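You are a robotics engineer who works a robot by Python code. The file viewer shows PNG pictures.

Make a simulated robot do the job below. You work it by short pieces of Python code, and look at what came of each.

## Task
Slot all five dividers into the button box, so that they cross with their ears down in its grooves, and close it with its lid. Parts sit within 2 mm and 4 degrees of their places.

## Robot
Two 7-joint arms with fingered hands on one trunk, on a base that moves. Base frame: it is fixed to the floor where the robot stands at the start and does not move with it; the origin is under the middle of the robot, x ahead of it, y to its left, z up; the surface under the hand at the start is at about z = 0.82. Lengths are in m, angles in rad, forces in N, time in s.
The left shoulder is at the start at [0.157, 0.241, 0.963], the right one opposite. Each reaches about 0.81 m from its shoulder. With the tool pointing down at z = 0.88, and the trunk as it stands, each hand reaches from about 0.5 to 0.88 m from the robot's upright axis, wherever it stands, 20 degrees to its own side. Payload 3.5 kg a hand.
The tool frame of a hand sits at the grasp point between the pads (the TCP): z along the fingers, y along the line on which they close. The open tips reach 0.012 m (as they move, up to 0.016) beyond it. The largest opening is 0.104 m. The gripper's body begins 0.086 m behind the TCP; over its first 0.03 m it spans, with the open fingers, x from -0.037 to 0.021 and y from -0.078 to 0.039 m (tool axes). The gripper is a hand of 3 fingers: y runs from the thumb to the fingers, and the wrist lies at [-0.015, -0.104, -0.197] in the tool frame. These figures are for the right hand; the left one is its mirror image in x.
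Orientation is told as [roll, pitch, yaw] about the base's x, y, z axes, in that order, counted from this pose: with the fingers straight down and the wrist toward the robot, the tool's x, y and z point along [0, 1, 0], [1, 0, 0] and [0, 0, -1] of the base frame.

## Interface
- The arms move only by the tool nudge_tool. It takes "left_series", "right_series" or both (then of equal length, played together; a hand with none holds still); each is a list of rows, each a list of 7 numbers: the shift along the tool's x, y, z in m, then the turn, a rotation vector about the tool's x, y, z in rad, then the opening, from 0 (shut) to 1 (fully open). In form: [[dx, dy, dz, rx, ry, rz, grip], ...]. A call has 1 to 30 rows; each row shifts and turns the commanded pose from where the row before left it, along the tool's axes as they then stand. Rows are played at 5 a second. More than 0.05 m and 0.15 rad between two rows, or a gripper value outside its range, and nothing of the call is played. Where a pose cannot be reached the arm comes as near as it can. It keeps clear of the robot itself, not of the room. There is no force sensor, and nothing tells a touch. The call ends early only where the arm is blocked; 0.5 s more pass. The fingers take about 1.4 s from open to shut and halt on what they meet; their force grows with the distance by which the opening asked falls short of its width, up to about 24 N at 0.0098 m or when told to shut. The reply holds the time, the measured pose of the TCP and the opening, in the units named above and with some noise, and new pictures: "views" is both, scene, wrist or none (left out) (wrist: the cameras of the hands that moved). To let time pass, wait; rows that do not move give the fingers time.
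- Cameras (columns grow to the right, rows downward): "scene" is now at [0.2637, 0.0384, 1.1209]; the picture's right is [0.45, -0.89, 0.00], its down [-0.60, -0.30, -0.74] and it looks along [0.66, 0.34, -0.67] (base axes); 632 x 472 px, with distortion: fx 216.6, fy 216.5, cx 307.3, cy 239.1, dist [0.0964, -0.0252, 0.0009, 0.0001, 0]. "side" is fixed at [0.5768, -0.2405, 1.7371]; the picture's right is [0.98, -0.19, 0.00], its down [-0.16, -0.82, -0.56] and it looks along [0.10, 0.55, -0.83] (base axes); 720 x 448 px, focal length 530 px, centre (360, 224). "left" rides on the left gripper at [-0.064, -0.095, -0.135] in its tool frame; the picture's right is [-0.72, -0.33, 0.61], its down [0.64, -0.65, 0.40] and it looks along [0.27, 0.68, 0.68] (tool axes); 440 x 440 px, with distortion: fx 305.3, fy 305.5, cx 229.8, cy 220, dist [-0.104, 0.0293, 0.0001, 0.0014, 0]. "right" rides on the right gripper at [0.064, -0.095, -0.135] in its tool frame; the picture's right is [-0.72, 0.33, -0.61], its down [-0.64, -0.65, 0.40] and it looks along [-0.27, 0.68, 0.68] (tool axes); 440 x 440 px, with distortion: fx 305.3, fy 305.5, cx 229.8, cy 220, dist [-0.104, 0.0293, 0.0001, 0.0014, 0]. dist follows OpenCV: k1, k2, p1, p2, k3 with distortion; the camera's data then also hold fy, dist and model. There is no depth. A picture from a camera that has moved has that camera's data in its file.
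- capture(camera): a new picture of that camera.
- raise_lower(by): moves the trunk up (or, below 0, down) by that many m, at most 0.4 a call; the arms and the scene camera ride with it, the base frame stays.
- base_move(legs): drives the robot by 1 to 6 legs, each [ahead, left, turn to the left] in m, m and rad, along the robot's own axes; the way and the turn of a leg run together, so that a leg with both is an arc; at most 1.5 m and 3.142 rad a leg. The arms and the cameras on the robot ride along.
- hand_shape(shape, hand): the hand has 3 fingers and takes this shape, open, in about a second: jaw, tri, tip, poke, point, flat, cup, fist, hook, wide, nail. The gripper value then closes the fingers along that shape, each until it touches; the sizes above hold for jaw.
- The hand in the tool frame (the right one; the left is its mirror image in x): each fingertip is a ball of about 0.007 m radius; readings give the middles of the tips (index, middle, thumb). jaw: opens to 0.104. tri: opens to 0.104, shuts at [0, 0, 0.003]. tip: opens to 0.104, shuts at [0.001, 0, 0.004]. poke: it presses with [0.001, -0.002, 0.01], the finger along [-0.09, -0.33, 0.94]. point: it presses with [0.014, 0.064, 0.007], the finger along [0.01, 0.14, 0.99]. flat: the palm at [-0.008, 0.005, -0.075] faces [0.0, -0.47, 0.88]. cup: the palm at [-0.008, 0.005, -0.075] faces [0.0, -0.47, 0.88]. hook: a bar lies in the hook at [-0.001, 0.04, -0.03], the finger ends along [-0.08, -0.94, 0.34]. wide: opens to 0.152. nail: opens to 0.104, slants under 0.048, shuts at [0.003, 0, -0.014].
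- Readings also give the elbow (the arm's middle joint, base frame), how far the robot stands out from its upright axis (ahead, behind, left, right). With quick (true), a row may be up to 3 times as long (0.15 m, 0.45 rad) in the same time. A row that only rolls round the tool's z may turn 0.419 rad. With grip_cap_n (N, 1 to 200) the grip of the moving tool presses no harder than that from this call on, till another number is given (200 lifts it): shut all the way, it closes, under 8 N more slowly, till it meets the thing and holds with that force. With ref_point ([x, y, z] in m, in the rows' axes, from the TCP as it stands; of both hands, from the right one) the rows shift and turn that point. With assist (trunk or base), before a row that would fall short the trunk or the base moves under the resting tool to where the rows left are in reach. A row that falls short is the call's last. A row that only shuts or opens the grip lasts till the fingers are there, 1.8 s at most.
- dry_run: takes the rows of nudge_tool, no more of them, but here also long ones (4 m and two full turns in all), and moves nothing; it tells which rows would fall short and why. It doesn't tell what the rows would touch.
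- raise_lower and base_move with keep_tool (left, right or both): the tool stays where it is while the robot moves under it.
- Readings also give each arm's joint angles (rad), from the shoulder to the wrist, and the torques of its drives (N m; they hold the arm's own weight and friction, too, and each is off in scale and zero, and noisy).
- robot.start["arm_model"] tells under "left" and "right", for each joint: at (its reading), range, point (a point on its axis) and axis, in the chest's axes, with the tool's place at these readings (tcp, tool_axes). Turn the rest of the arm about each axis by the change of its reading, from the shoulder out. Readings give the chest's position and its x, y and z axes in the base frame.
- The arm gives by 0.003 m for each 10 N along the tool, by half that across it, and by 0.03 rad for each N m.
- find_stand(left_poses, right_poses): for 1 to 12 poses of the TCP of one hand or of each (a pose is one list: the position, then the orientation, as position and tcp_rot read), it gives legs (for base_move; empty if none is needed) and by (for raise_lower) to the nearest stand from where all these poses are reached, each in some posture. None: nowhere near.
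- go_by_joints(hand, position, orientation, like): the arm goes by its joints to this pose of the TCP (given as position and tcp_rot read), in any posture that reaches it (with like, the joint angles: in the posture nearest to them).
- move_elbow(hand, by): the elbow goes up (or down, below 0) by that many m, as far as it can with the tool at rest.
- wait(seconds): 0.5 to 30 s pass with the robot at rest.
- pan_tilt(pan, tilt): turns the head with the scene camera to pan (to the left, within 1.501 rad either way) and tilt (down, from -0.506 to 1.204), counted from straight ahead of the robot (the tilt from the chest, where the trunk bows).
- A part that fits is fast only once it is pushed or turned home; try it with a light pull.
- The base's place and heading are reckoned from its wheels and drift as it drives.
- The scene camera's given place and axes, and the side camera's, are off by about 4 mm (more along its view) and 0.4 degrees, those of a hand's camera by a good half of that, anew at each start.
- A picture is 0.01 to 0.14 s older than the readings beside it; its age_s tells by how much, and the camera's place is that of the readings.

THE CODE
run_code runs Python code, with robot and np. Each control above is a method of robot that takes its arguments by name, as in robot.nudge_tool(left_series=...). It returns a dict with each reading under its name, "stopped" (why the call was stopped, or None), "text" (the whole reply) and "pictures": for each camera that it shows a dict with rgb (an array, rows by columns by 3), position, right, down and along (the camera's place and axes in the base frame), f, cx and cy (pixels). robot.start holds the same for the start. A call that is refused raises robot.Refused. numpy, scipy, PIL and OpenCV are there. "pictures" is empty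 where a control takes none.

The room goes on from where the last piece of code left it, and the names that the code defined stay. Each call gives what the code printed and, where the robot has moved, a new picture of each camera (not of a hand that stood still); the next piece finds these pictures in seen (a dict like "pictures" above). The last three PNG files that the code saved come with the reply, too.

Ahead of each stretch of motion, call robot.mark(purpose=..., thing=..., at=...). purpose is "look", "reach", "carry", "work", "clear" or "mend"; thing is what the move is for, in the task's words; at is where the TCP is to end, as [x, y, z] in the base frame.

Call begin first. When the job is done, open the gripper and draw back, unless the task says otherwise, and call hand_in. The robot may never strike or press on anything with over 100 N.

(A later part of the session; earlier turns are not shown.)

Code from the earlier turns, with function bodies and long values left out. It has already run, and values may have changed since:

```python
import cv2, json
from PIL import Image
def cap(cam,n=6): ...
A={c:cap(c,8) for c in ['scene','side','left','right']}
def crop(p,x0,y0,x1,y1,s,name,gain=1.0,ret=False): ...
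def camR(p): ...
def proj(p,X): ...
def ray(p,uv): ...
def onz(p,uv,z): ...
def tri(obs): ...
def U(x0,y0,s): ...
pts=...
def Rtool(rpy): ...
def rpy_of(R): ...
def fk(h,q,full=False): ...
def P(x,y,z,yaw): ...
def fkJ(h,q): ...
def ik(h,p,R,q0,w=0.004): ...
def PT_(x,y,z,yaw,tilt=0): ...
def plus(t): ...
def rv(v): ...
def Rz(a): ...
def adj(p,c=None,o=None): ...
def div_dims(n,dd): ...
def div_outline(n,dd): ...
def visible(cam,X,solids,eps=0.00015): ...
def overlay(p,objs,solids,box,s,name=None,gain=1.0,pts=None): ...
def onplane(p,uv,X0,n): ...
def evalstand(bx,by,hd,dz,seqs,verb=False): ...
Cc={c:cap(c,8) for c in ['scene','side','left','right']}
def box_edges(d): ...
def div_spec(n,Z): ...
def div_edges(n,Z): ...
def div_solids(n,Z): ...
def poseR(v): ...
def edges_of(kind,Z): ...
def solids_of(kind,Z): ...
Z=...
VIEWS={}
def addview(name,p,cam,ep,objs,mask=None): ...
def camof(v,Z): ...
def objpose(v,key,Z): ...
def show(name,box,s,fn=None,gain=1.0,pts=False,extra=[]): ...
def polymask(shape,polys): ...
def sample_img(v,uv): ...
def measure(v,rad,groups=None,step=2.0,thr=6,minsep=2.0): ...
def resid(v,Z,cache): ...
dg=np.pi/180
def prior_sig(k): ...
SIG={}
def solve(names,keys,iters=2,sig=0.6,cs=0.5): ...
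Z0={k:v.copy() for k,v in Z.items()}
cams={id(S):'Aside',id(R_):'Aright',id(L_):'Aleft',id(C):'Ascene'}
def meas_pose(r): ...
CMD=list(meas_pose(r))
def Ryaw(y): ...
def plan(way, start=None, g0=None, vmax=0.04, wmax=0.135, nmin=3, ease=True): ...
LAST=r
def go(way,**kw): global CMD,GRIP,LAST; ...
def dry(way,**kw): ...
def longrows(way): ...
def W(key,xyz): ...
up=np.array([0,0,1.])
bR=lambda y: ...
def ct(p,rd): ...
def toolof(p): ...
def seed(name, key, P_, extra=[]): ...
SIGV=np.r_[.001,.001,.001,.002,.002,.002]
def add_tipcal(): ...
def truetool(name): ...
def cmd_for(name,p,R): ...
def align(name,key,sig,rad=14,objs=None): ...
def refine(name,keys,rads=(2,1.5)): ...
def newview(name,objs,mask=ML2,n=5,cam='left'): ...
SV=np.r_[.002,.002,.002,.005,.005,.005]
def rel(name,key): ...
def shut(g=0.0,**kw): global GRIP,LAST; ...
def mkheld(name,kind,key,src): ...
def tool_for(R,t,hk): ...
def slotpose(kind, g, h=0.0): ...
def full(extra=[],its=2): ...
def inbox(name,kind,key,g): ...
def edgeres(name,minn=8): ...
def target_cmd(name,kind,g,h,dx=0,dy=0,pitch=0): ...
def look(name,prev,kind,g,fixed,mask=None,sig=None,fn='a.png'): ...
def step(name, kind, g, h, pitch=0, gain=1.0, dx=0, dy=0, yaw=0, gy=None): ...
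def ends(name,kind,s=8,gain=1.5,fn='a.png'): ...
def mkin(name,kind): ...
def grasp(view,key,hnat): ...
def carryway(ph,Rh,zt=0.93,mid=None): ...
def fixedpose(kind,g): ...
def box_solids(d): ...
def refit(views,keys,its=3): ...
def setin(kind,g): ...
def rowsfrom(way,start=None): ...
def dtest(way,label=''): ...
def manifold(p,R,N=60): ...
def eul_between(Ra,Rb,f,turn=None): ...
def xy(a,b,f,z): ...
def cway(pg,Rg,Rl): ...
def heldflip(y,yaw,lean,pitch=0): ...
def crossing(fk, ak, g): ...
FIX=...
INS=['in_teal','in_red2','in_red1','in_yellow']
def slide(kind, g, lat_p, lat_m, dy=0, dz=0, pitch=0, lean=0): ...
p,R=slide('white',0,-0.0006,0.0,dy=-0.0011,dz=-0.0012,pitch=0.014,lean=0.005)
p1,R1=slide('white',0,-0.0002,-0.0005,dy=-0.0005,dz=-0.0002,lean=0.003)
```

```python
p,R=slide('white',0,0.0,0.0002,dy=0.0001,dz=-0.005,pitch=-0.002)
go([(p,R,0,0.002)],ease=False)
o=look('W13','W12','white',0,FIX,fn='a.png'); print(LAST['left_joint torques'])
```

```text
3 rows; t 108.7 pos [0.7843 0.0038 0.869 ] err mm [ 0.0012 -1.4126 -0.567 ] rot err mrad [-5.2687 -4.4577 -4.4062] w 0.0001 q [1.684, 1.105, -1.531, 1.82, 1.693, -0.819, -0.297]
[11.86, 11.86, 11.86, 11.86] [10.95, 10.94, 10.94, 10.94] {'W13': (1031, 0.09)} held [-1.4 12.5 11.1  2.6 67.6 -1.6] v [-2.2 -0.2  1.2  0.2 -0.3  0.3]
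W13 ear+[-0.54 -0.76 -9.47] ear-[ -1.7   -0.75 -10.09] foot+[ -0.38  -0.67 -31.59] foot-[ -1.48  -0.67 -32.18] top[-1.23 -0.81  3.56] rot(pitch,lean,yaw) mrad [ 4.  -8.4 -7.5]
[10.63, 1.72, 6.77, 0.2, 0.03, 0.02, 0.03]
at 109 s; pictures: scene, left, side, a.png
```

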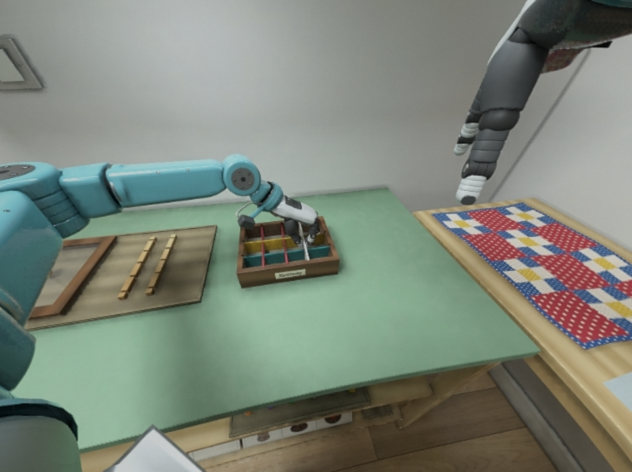

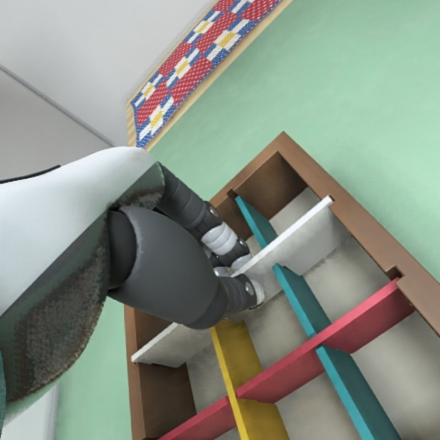

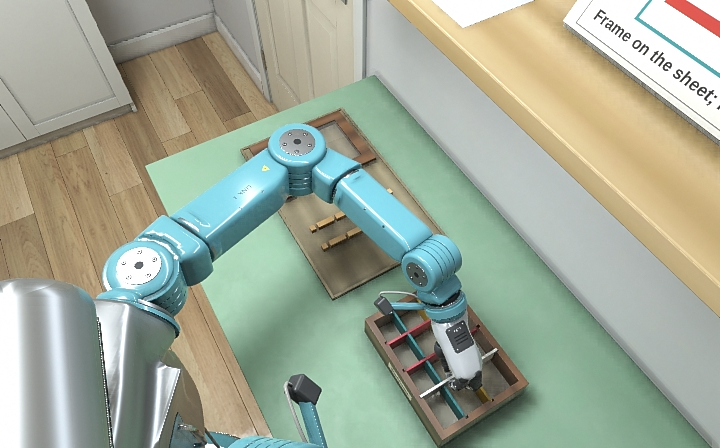

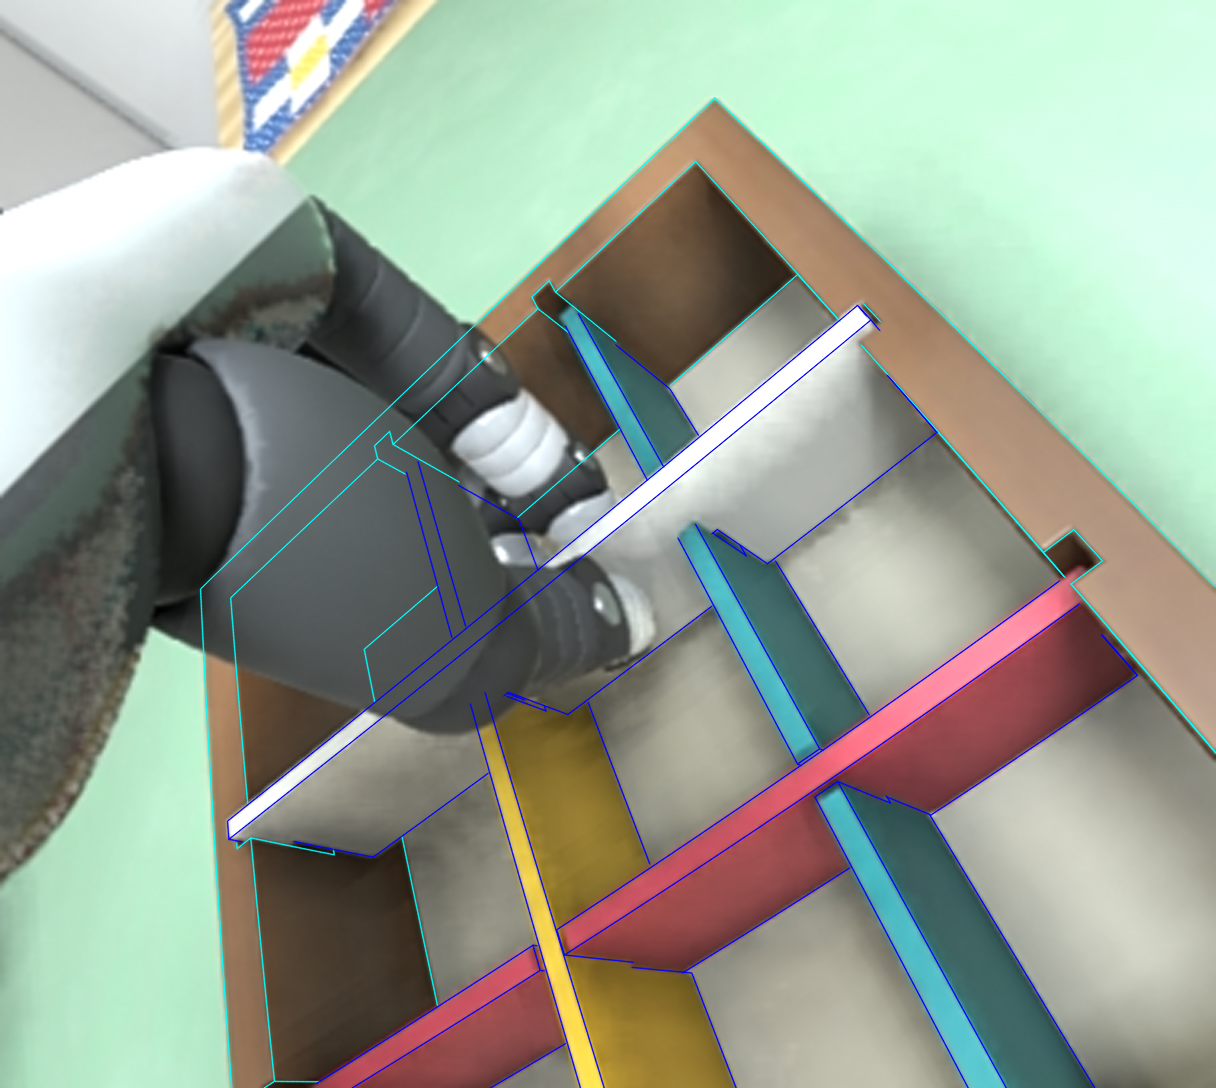

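```python
p,R=slide('white',0,0.0,0.0002,dy=0.0001,dz=-0.0122,pitch=-0.002)
go([(p,R,0,0.004)])
o=look('W14','W13','white',0,FIX,fn='a.png'); print(LAST['left_joint torques'])
crop(VIEWS['W14']['p'],110,110,440,440,3.5,'b.png',1.1)
```

```text
6 rows; t 110.0 pos [0.7826 0.0041 0.8582] err mm [-1.8325 -1.0349  0.833 ] rot err mrad [-5.6073 -0.3956  4.8717] w 0.0001 q [1.662, 1.101, -1.536, 1.813, 1.684, -0.796, -0.297]
[11.89, 11.87, 11.87, 11.87] [10.88, 10.88, 10.87, 10.87] {'W14': (885, 0.08)} held [-1.6 12.5 11.6 -5.5 69.3 -9.8] v [-2.  -0.5  1.5  2.6 -0.6  3.4]
W14 ear+[ -0.73  -0.93 -20.51] ear-[ -2.26  -0.91 -19.03] foot+[ -0.59  -1.14 -42.58] foot-[ -2.05  -1.13 -41.16] top[-1.59 -0.79 -6.43] rot(pitch,lean,yaw) mrad [-9.5 -7.8 -9.8]
[9.05, 1.5, 5.72, -0.08, 0.01, -0.12, 0.04]
at 110 s; pictures: scene, left, side, a.png, b.png
```

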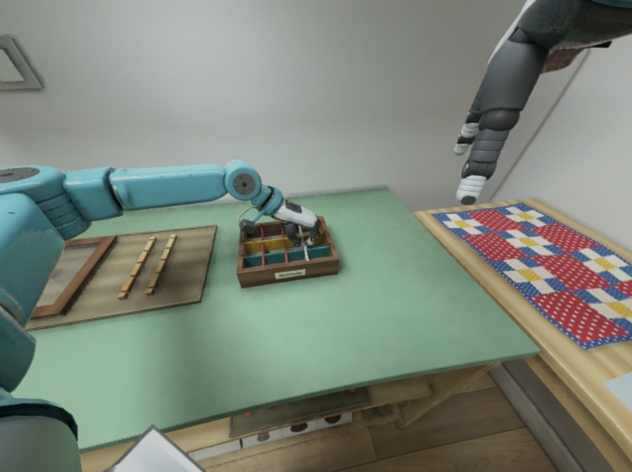

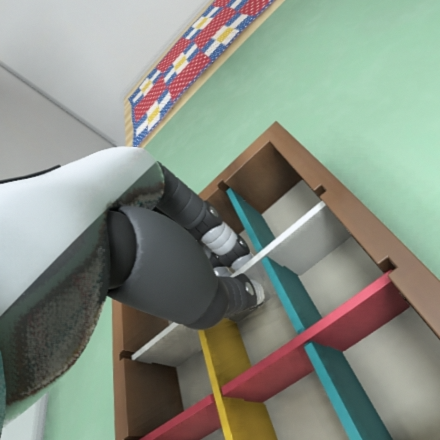

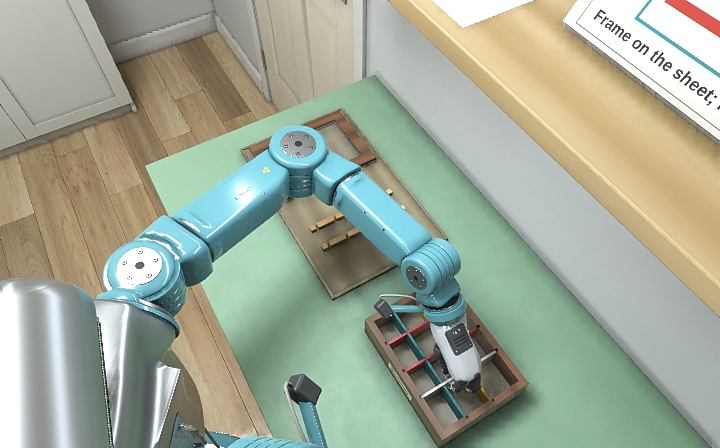

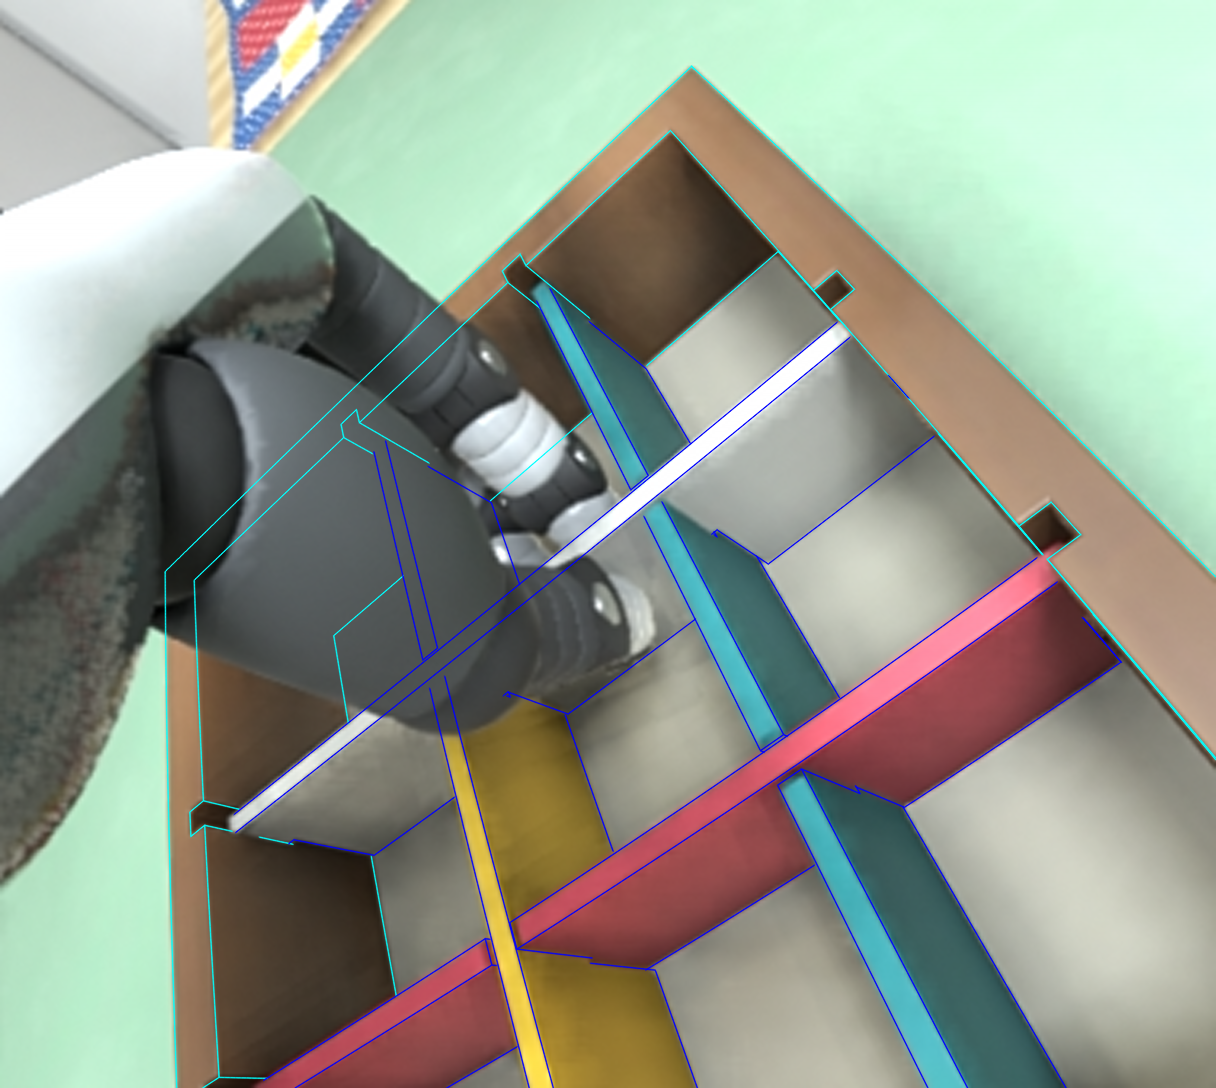

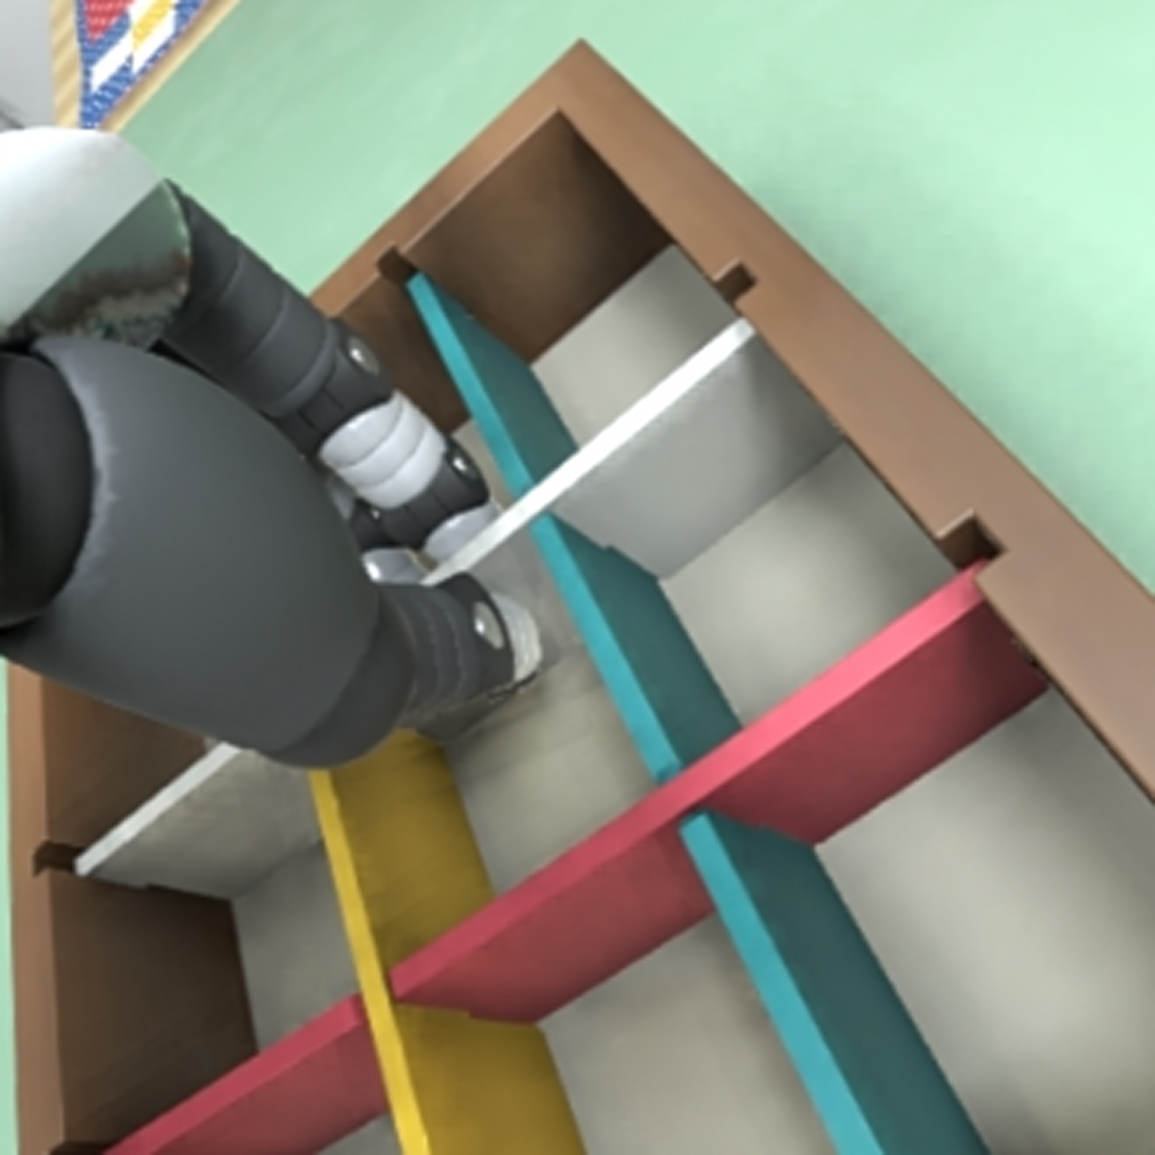

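```python
def lid_edges(Z):
    Wd,Ld,tk,fw,r1,z1,z2,r2,z3=Z['ld']; w,l=Wd/2,Ld/2; E=[]
    for s in(1,-1):
        for z,g in((0,'o'),(-tk,'lb')): E+=[((s*w,-l,z),(s*w,l,z),g),((-w,s*l,z),(w,s*l,z),g)]
        E+=[((s*(w-fw),-l+fw,0),(s*(w-fw),l-fw,0),'w'),((-w+fw,s*(l-fw),0),(w-fw,s*(l-fw),0),'w')]
        for t in(1,-1): E.append(((s*w,t*l,0),(s*w,t*l,-tk),'v'))
    return np.array([e[0] for e in E],float),np.array([e[1] for e in E],float),[e[2] for e in E]
def lid_solids(Z):
    Wd,Ld,tk=Z['ld'][:3]; return [((-Wd/2,-Ld/2,-tk),(Wd/2,Ld/2,0))]
Z['ld']=np.array([173,233,6,23,10.5,26,14,6,0])/1000; Z0['ld']=Z['ld'].copy()
Sx=camof(VIEWS['Aside'],Z); Cx=camof(VIEWS['Ascene'],Z)
LT={}
for k in ['lid1','lid2','lid3','lid4','knob']:
    LT[k],e=tri([(camof(VIEWS[cams[id(p)]],Z),uv) for p,uv in pts[k]]); print(k,LT[k],*e)
c=np.mean([LT[f'lid{i}'] for i in range(1,5)],0); d=LT['lid2']-LT['lid1']+LT['lid3']-LT['lid4']
Z['lid']=np.r_[c,np.arctan2(d[1],d[0])+np.pi/2,0,0]; Z0['lid']=Z['lid'].copy(); SIG['lid']=np.r_[.01,.01,.01,.05,1e-4,1e-4]; print(Z['lid'])
ims=[crop(A['side'],292,130,332,170,12,None,1,True),crop(Cc['scene'],24,250,64,290,12,None,1.4,True),crop(A['scene'],171,153,211,193,12,None,1.4,True)]
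Image.fromarray(np.hstack(ims)).save('a.png')
ims=[crop(VIEWS['Y1']['p'],30,300,170,440,4,None,1.3,True),crop(VIEWS['R1']['p'],300,40,440,180,4,None,1.3,True)]
Image.fromarray(np.hstack(ims)).save('b.png')
crop(Cc['scene'],0,225,130,335,9,'c.png',1.4)
```

```text
lid1 [0.5481 0.4453 0.8413] [0.1 0.1] [-0.2 -0.1]
lid2 [0.7667 0.5256 0.8382] [-0.1 -0.1] [0.1 0.1]
lid3 [0.7113 0.6893 0.8371] [-0.2 -0.2] [0.3 0.1]
lid4 [0.4894 0.6096 0.837 ] [-0.1 -0.1] [0.2 0.1]
knob [0.6289 0.5655 0.8615] [0.2 0.2] [-0.3 -0.1]
[0.6289 0.5675 0.8384 1.9191 0.     0.    ]
at 110 s; pictures: a.png, b.png, c.png
```

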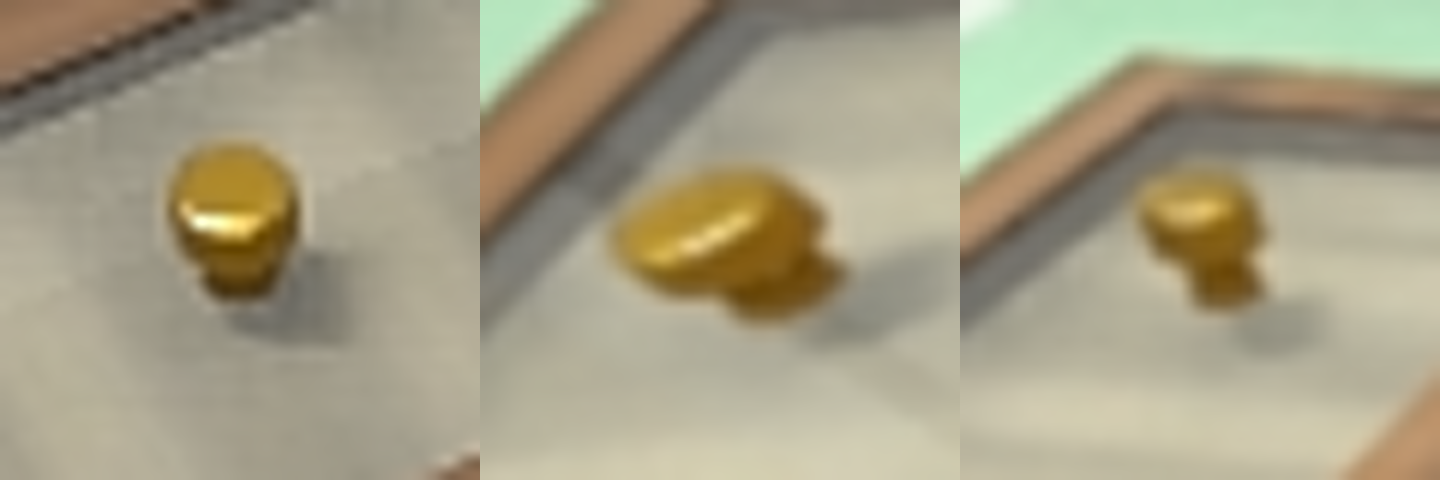

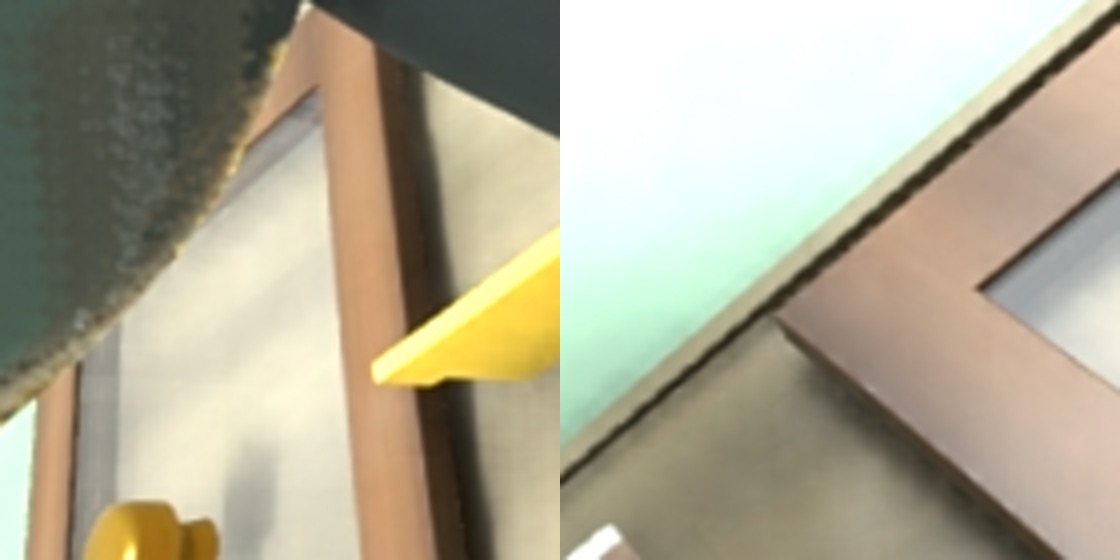

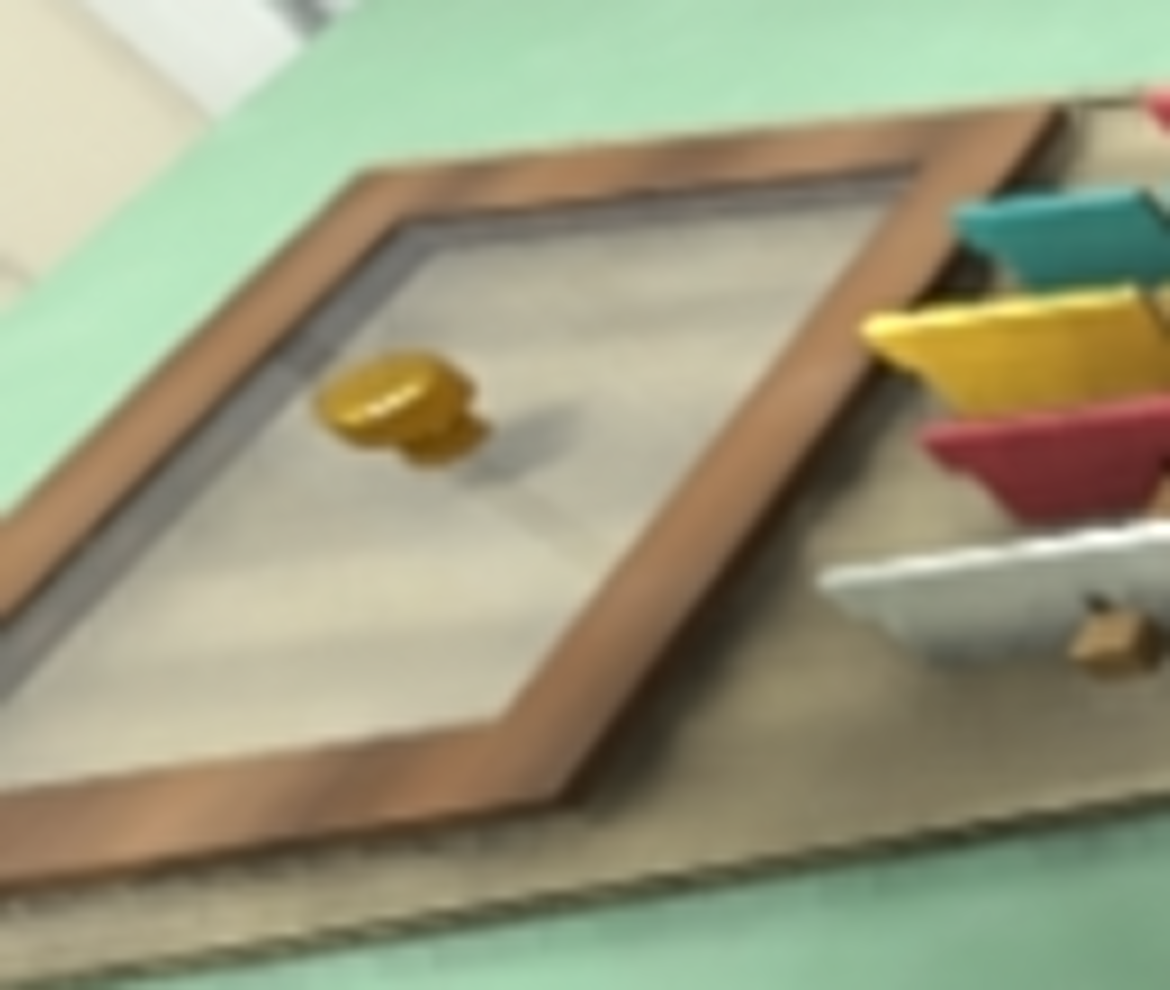

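```python
LV=[]
for n in ['Aside','Ascene','Bscene','Cscene','Aleft','Bleft','P1','P2','Q1','R1','Y1','W1']:
    v=VIEWS[n]; nm='L'+n; addview(nm,v['p'],v['cam'],v['ep'],[('lid','lid')],v['mask']); Z['v_'+nm]=Z['v_'+n].copy(); VIEWS[nm]['occ']=[o for o in v['objs'] if o[1].startswith('rack')]; LV.append(nm)
for rad in(4,3,2,1.5,1.5):
    for n in LV: measure(VIEWS[n],rad,minsep=1.2)
    st,cov=solve(LV,['lid']+(['ld'] if rad<4 else []),cs=rad/3)
print(st,Z['lid'],Z['ld']*1000)
def knob_pts(prof):
    a=np.linspace(0,2*np.pi,40); return [np.c_[r*np.cos(a),r*np.sin(a),np.full(40,z)] for r,z in prof]
PROF=[(0.0075,0.0235),(0.010,0.021),(0.010,0.013),(0.006,0.010),(0.006,0.0)]
def showknob(n,half,s,gain=1.3,key='lid'):
    v=VIEWS[n]; p=camof(v,Z); R,t=objpose(v,key,Z); u=proj(p,t+0.012*R[:,2])[0]; H_,W_=p['rgb'].shape[:2]
    x0=int(np.clip(u[0]-half,0,W_-2*half)); y0=int(np.clip(u[1]-half,0,H_-2*half)); im=np.ascontiguousarray(crop(p,x0,y0,x0+2*half,y0+2*half,s,None,gain,True))
    for X in knob_pts(PROF): cv2.polylines(im,[((proj(p,X@R.T+t)-[x0,y0])*s).astype(np.int32)],True,(0,0,255),1,cv2.LINE_AA)
    return im
Image.fromarray(np.hstack([showknob('LAside',15,16,1),showknob('LCscene',15,16),showknob('LY1',30,8)])).save('a.png')
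show('LY1',(0,290,200,440),6,'b.png',1.2); show('LAside',(235,100,390,215),8,'c.png')
```

```text
{'LAside': (139, 0.13), 'LAscene': (118, 0.19), 'LBscene': (79, 0.09), 'LCscene': (129, 0.21), 'LAleft': (39, 0.1), 'LBleft': (105, 0.08), 'LP1': (175, 0.09), 'LP2': (166, 0.11), 'LQ1': (179, 0.11), 'LR1': (163, 0.13), 'LY1': (126, 0.28), 'LW1': (59, 0.21)} [0.628  0.5683 0.8392 1.9129 0.     0.    ] [173.9049 233.8987   7.4101  23.6703  10.5     26.      14.       6.       0.    ]
at 110 s; pictures: a.png, b.png, c.png
```

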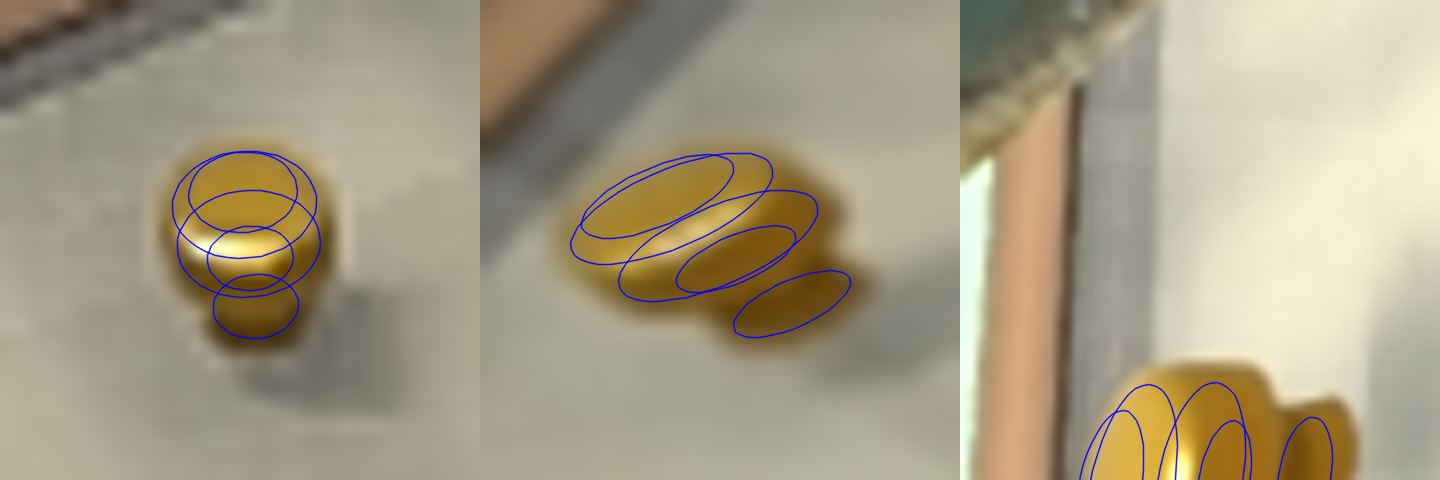

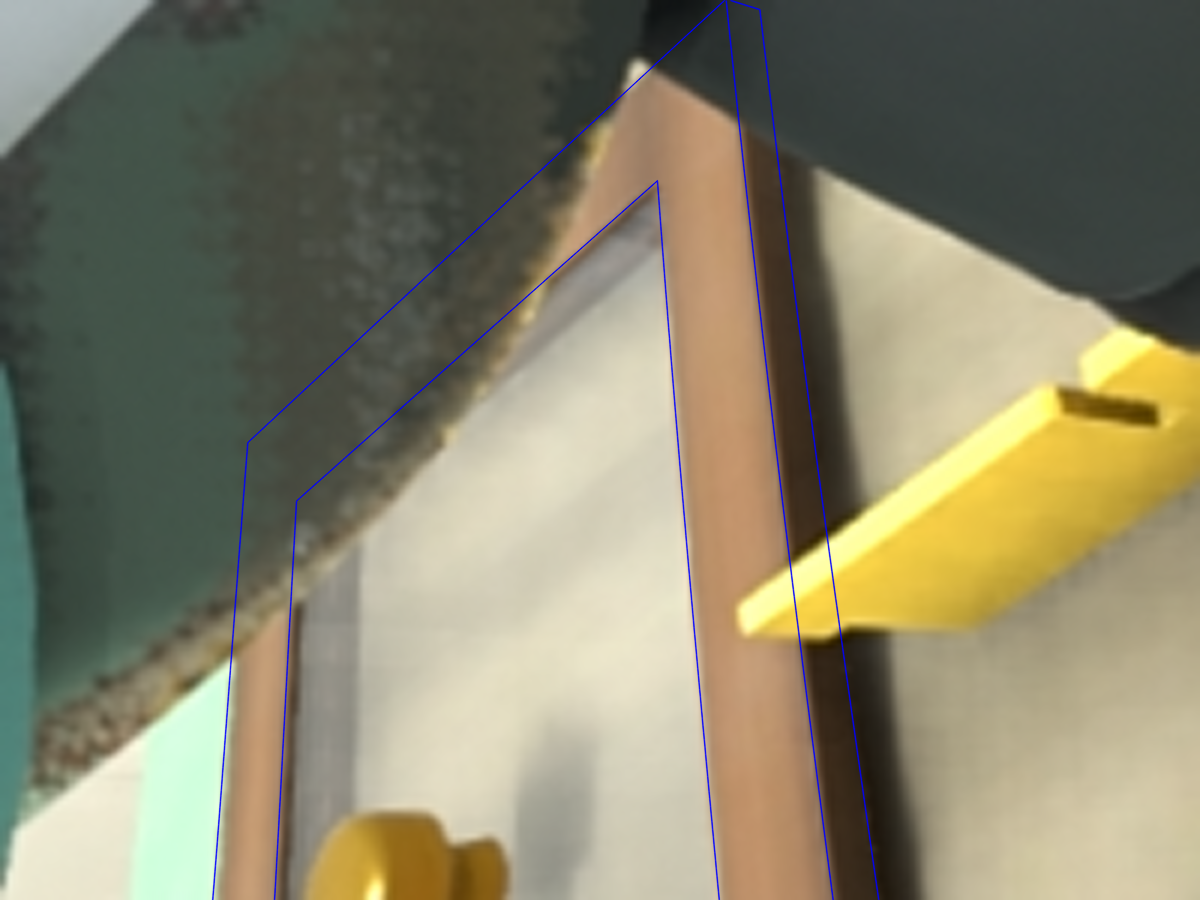

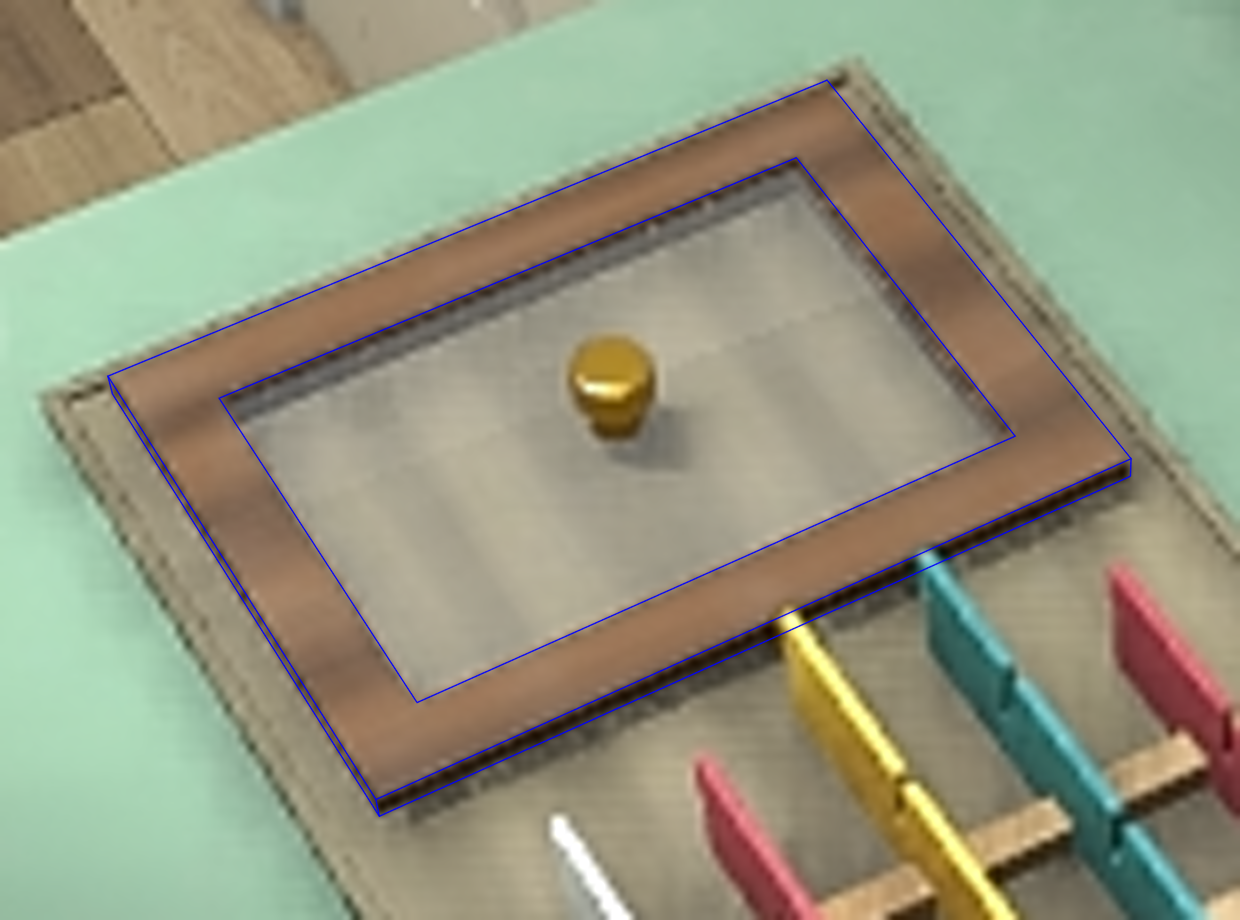

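```python
Z['ld'][:2]=Z['bd'][:2]+0.0002
lt=Z['lid'][:3]; ly=Z['lid'][3]; yb=Z['box'][3]; p0,Rc=CMD
cpn=np.array(LAST['chest position']); cRn=np.array(LAST['chest axes']).T
pk=lt+0.0175*up; pb=Z['box'][:3]+(0.007+0.0175)*up
for gy_,py_ in [(-90,0),(-75,15),(-60,30),(0,-90),(30,-60),(45,-45)]:
    Rg=Ryaw(yb+gy_*dg); Rp=Ryaw(yb+py_*dg)
    way=[(p0+0.05*up,Rc,.2),(xy(p0,pk,0.6,0.92),eul_between(Rc,Rg,0.6),.4),(pk+0.035*up,Rg,.4),(pk,Rg,.4),(pk+0.04*up,Rg,0),(xy(pk,pb,0.5,0.935),eul_between(Rg,Rp,0.5),0),(pb+0.03*up,Rp,0),(pb,Rp,0)]
    dtest(way,f'{gy_}->{py_}')
    q=np.array(LAST['left_joint angles'])
    for pp,RR in[(pk,Rg),(pb,Rp)]:
        q,e,m=ik('left',cRn.T@(pp-cpn),cRn.T@RR,q,w=0.001); print('    ',q.round(2),round(e,4),round(m,2))
```

```text
-90->0 every row is in reach
     [ 1.02  1.57 -1.26  0.32  2.54 -1.82 -2.18] 0.0 0.19
     [ 2.06  0.92 -1.86  2.1   1.03 -1.58  1.84] 0.0 0.42
-75->15 every row is in reach
     [ 1.91  1.82 -1.81  0.72  2.29 -1.6  -1.79] 0.0 0.41
     [ 2.19  0.79 -2.03  2.02  1.18 -1.62  2.12] 0.0 0.39
-60->30 every row is in reach
     [ 1.95  1.97 -1.76  0.97  2.2  -1.41 -1.47] 0.0 0.6
     [ 2.24  0.68 -2.11  1.92  1.33 -1.67  2.34] 0.0 0.34
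0->-90 every row is in reach
     [ 1.35  2.24 -1.63  1.65  1.85 -0.49 -0.02] 0.0 0.32
     [ 1.55  1.17 -1.25  1.82  1.7  -1.07 -0.34] 0.0 0.7
30->-60 every row is in reach
     [ 1.24  2.22 -1.55  1.82  1.14 -0.68  1.16] 0.0 0.34
     [ 1.25  1.14 -0.89  2.04  1.19 -1.22  0.41] 0.0 0.48
45->-45 every row is in reach
     [ 1.3   2.17 -1.53  1.85  1.04 -0.93  1.45] 0.0 0.39
     [ 1.12  1.05 -0.73  2.11  0.97 -1.44  0.7 ] 0.0 0.41
at 110 s; pictures: scene, side
```

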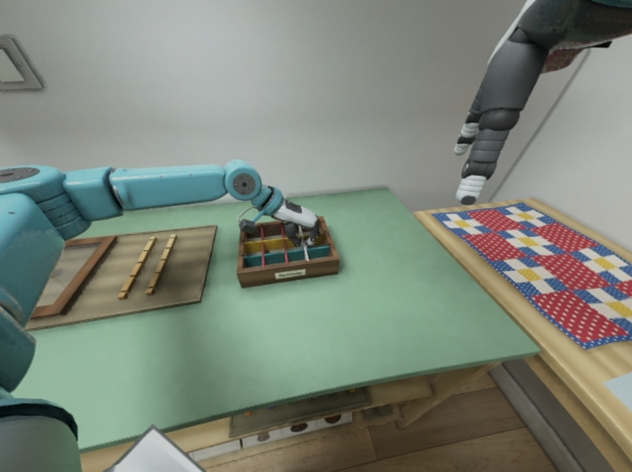

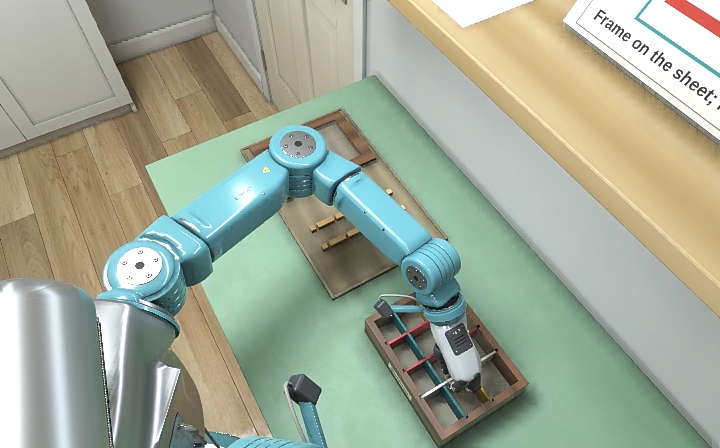

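```python
setin('white',0)
Rg=Ryaw(yb-80*dg); pk=lt+0.0175*up-0.002*Rg[:,0]
way=[(p0+0.03*up,Rc,0.2,0.02),(xy(p0,pk,0.05,0.908),eul_between(Rc,Rg,0.1),0.22),(xy(p0,pk,0.55,0.915),eul_between(Rc,Rg,0.6),0.4),(xy(p0,pk,0.95,0.9),Rg,0.42),(pk+0.032*up,Rg,0.42,0.025)]
d=dry(way,g0=0.2)
if 'every row' in d['text']:
    robot.mark(purpose='clear',thing='white short divider',at=list(map(float,p0+0.045*up)))
    shut(0.2)
    robot.mark(purpose='reach',thing='lid',at=list(map(float,pk)))
    go(way)
    ML4=polymask((440,440),[[(0,176),(125,142),(160,152),(212,180),(245,212),(258,245),(236,268),(230,295),(285,298),(294,330),(275,352),(235,362),(200,360),(175,345),(108,305),(70,372),(0,425)]])
    newview('K1',[('lid','lid')],ML4); print(align('K1','v_K1',SV*1.2,rad=18),refine('K1',['v_K1'])[0],Z['v_K1']*1000,rel('K1','lid'))
    show('K1',(0,60,440,440),2.8,'a.png')
    ALL=FIX+[('white','in_white')]
    addview('Fs',cap('side',12),'side','epA',ALL,None); addview('Fc',cap('scene',12),'scene','epC',ALL,None)
    for n in('Fs','Fc'): SIG['v_'+n]=SIGV*2; Z0['v_'+n]=np.zeros(6); print(align(n,'v_'+n,SV,rad=6),refine(n,['v_'+n])[0])
    crop(VIEWS['Fs']['p'],355,270,535,448,6,'b.png',1.2); show('Fc',(228,208,348,296),10,'c.png',1.3)
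```

```text
19 every row is in reach
left fingertips at the last pose, as now bent (base frame): [[0.623, 0.559, 0.884], [0.639, 0.567, 0.884], [0.623, 0.573, 0.885]]
t 111.4 w 0.0203 [[-0.0061, 0.0183, 0.0041], [0.0112, 0.0183, 0.0041], [0.0001, -0.0179, 0.0023]] None
19 rows; t 115.6 pos [0.6234 0.5647 0.8914] err mm [-2.8371 -2.5846  2.7174] rot err mrad [-6.9641 -3.9372 -3.5118] w 0.0436 q [1.805, 1.796, -1.614, 0.693, 2.232, -1.721, -1.813]
[4.43, 4.39, 4.35, 4.3] {'K1': (101, 0.27)} [ 0.5596 -0.5448 -1.0022  1.8113  1.574   1.0226] (array([-0.6382,  4.7377, 49.3258]), array([    0.5543,    -7.5382, -2972.2263]))
[11.75, 11.75, 11.74, 11.74] {'Fs': (764, 0.1)}
[11.5, 11.49, 11.49, 11.45] {'Fc': (214, 0.13)}
at 116 s; pictures: scene, left, side, a.png, b.png, c.png
```

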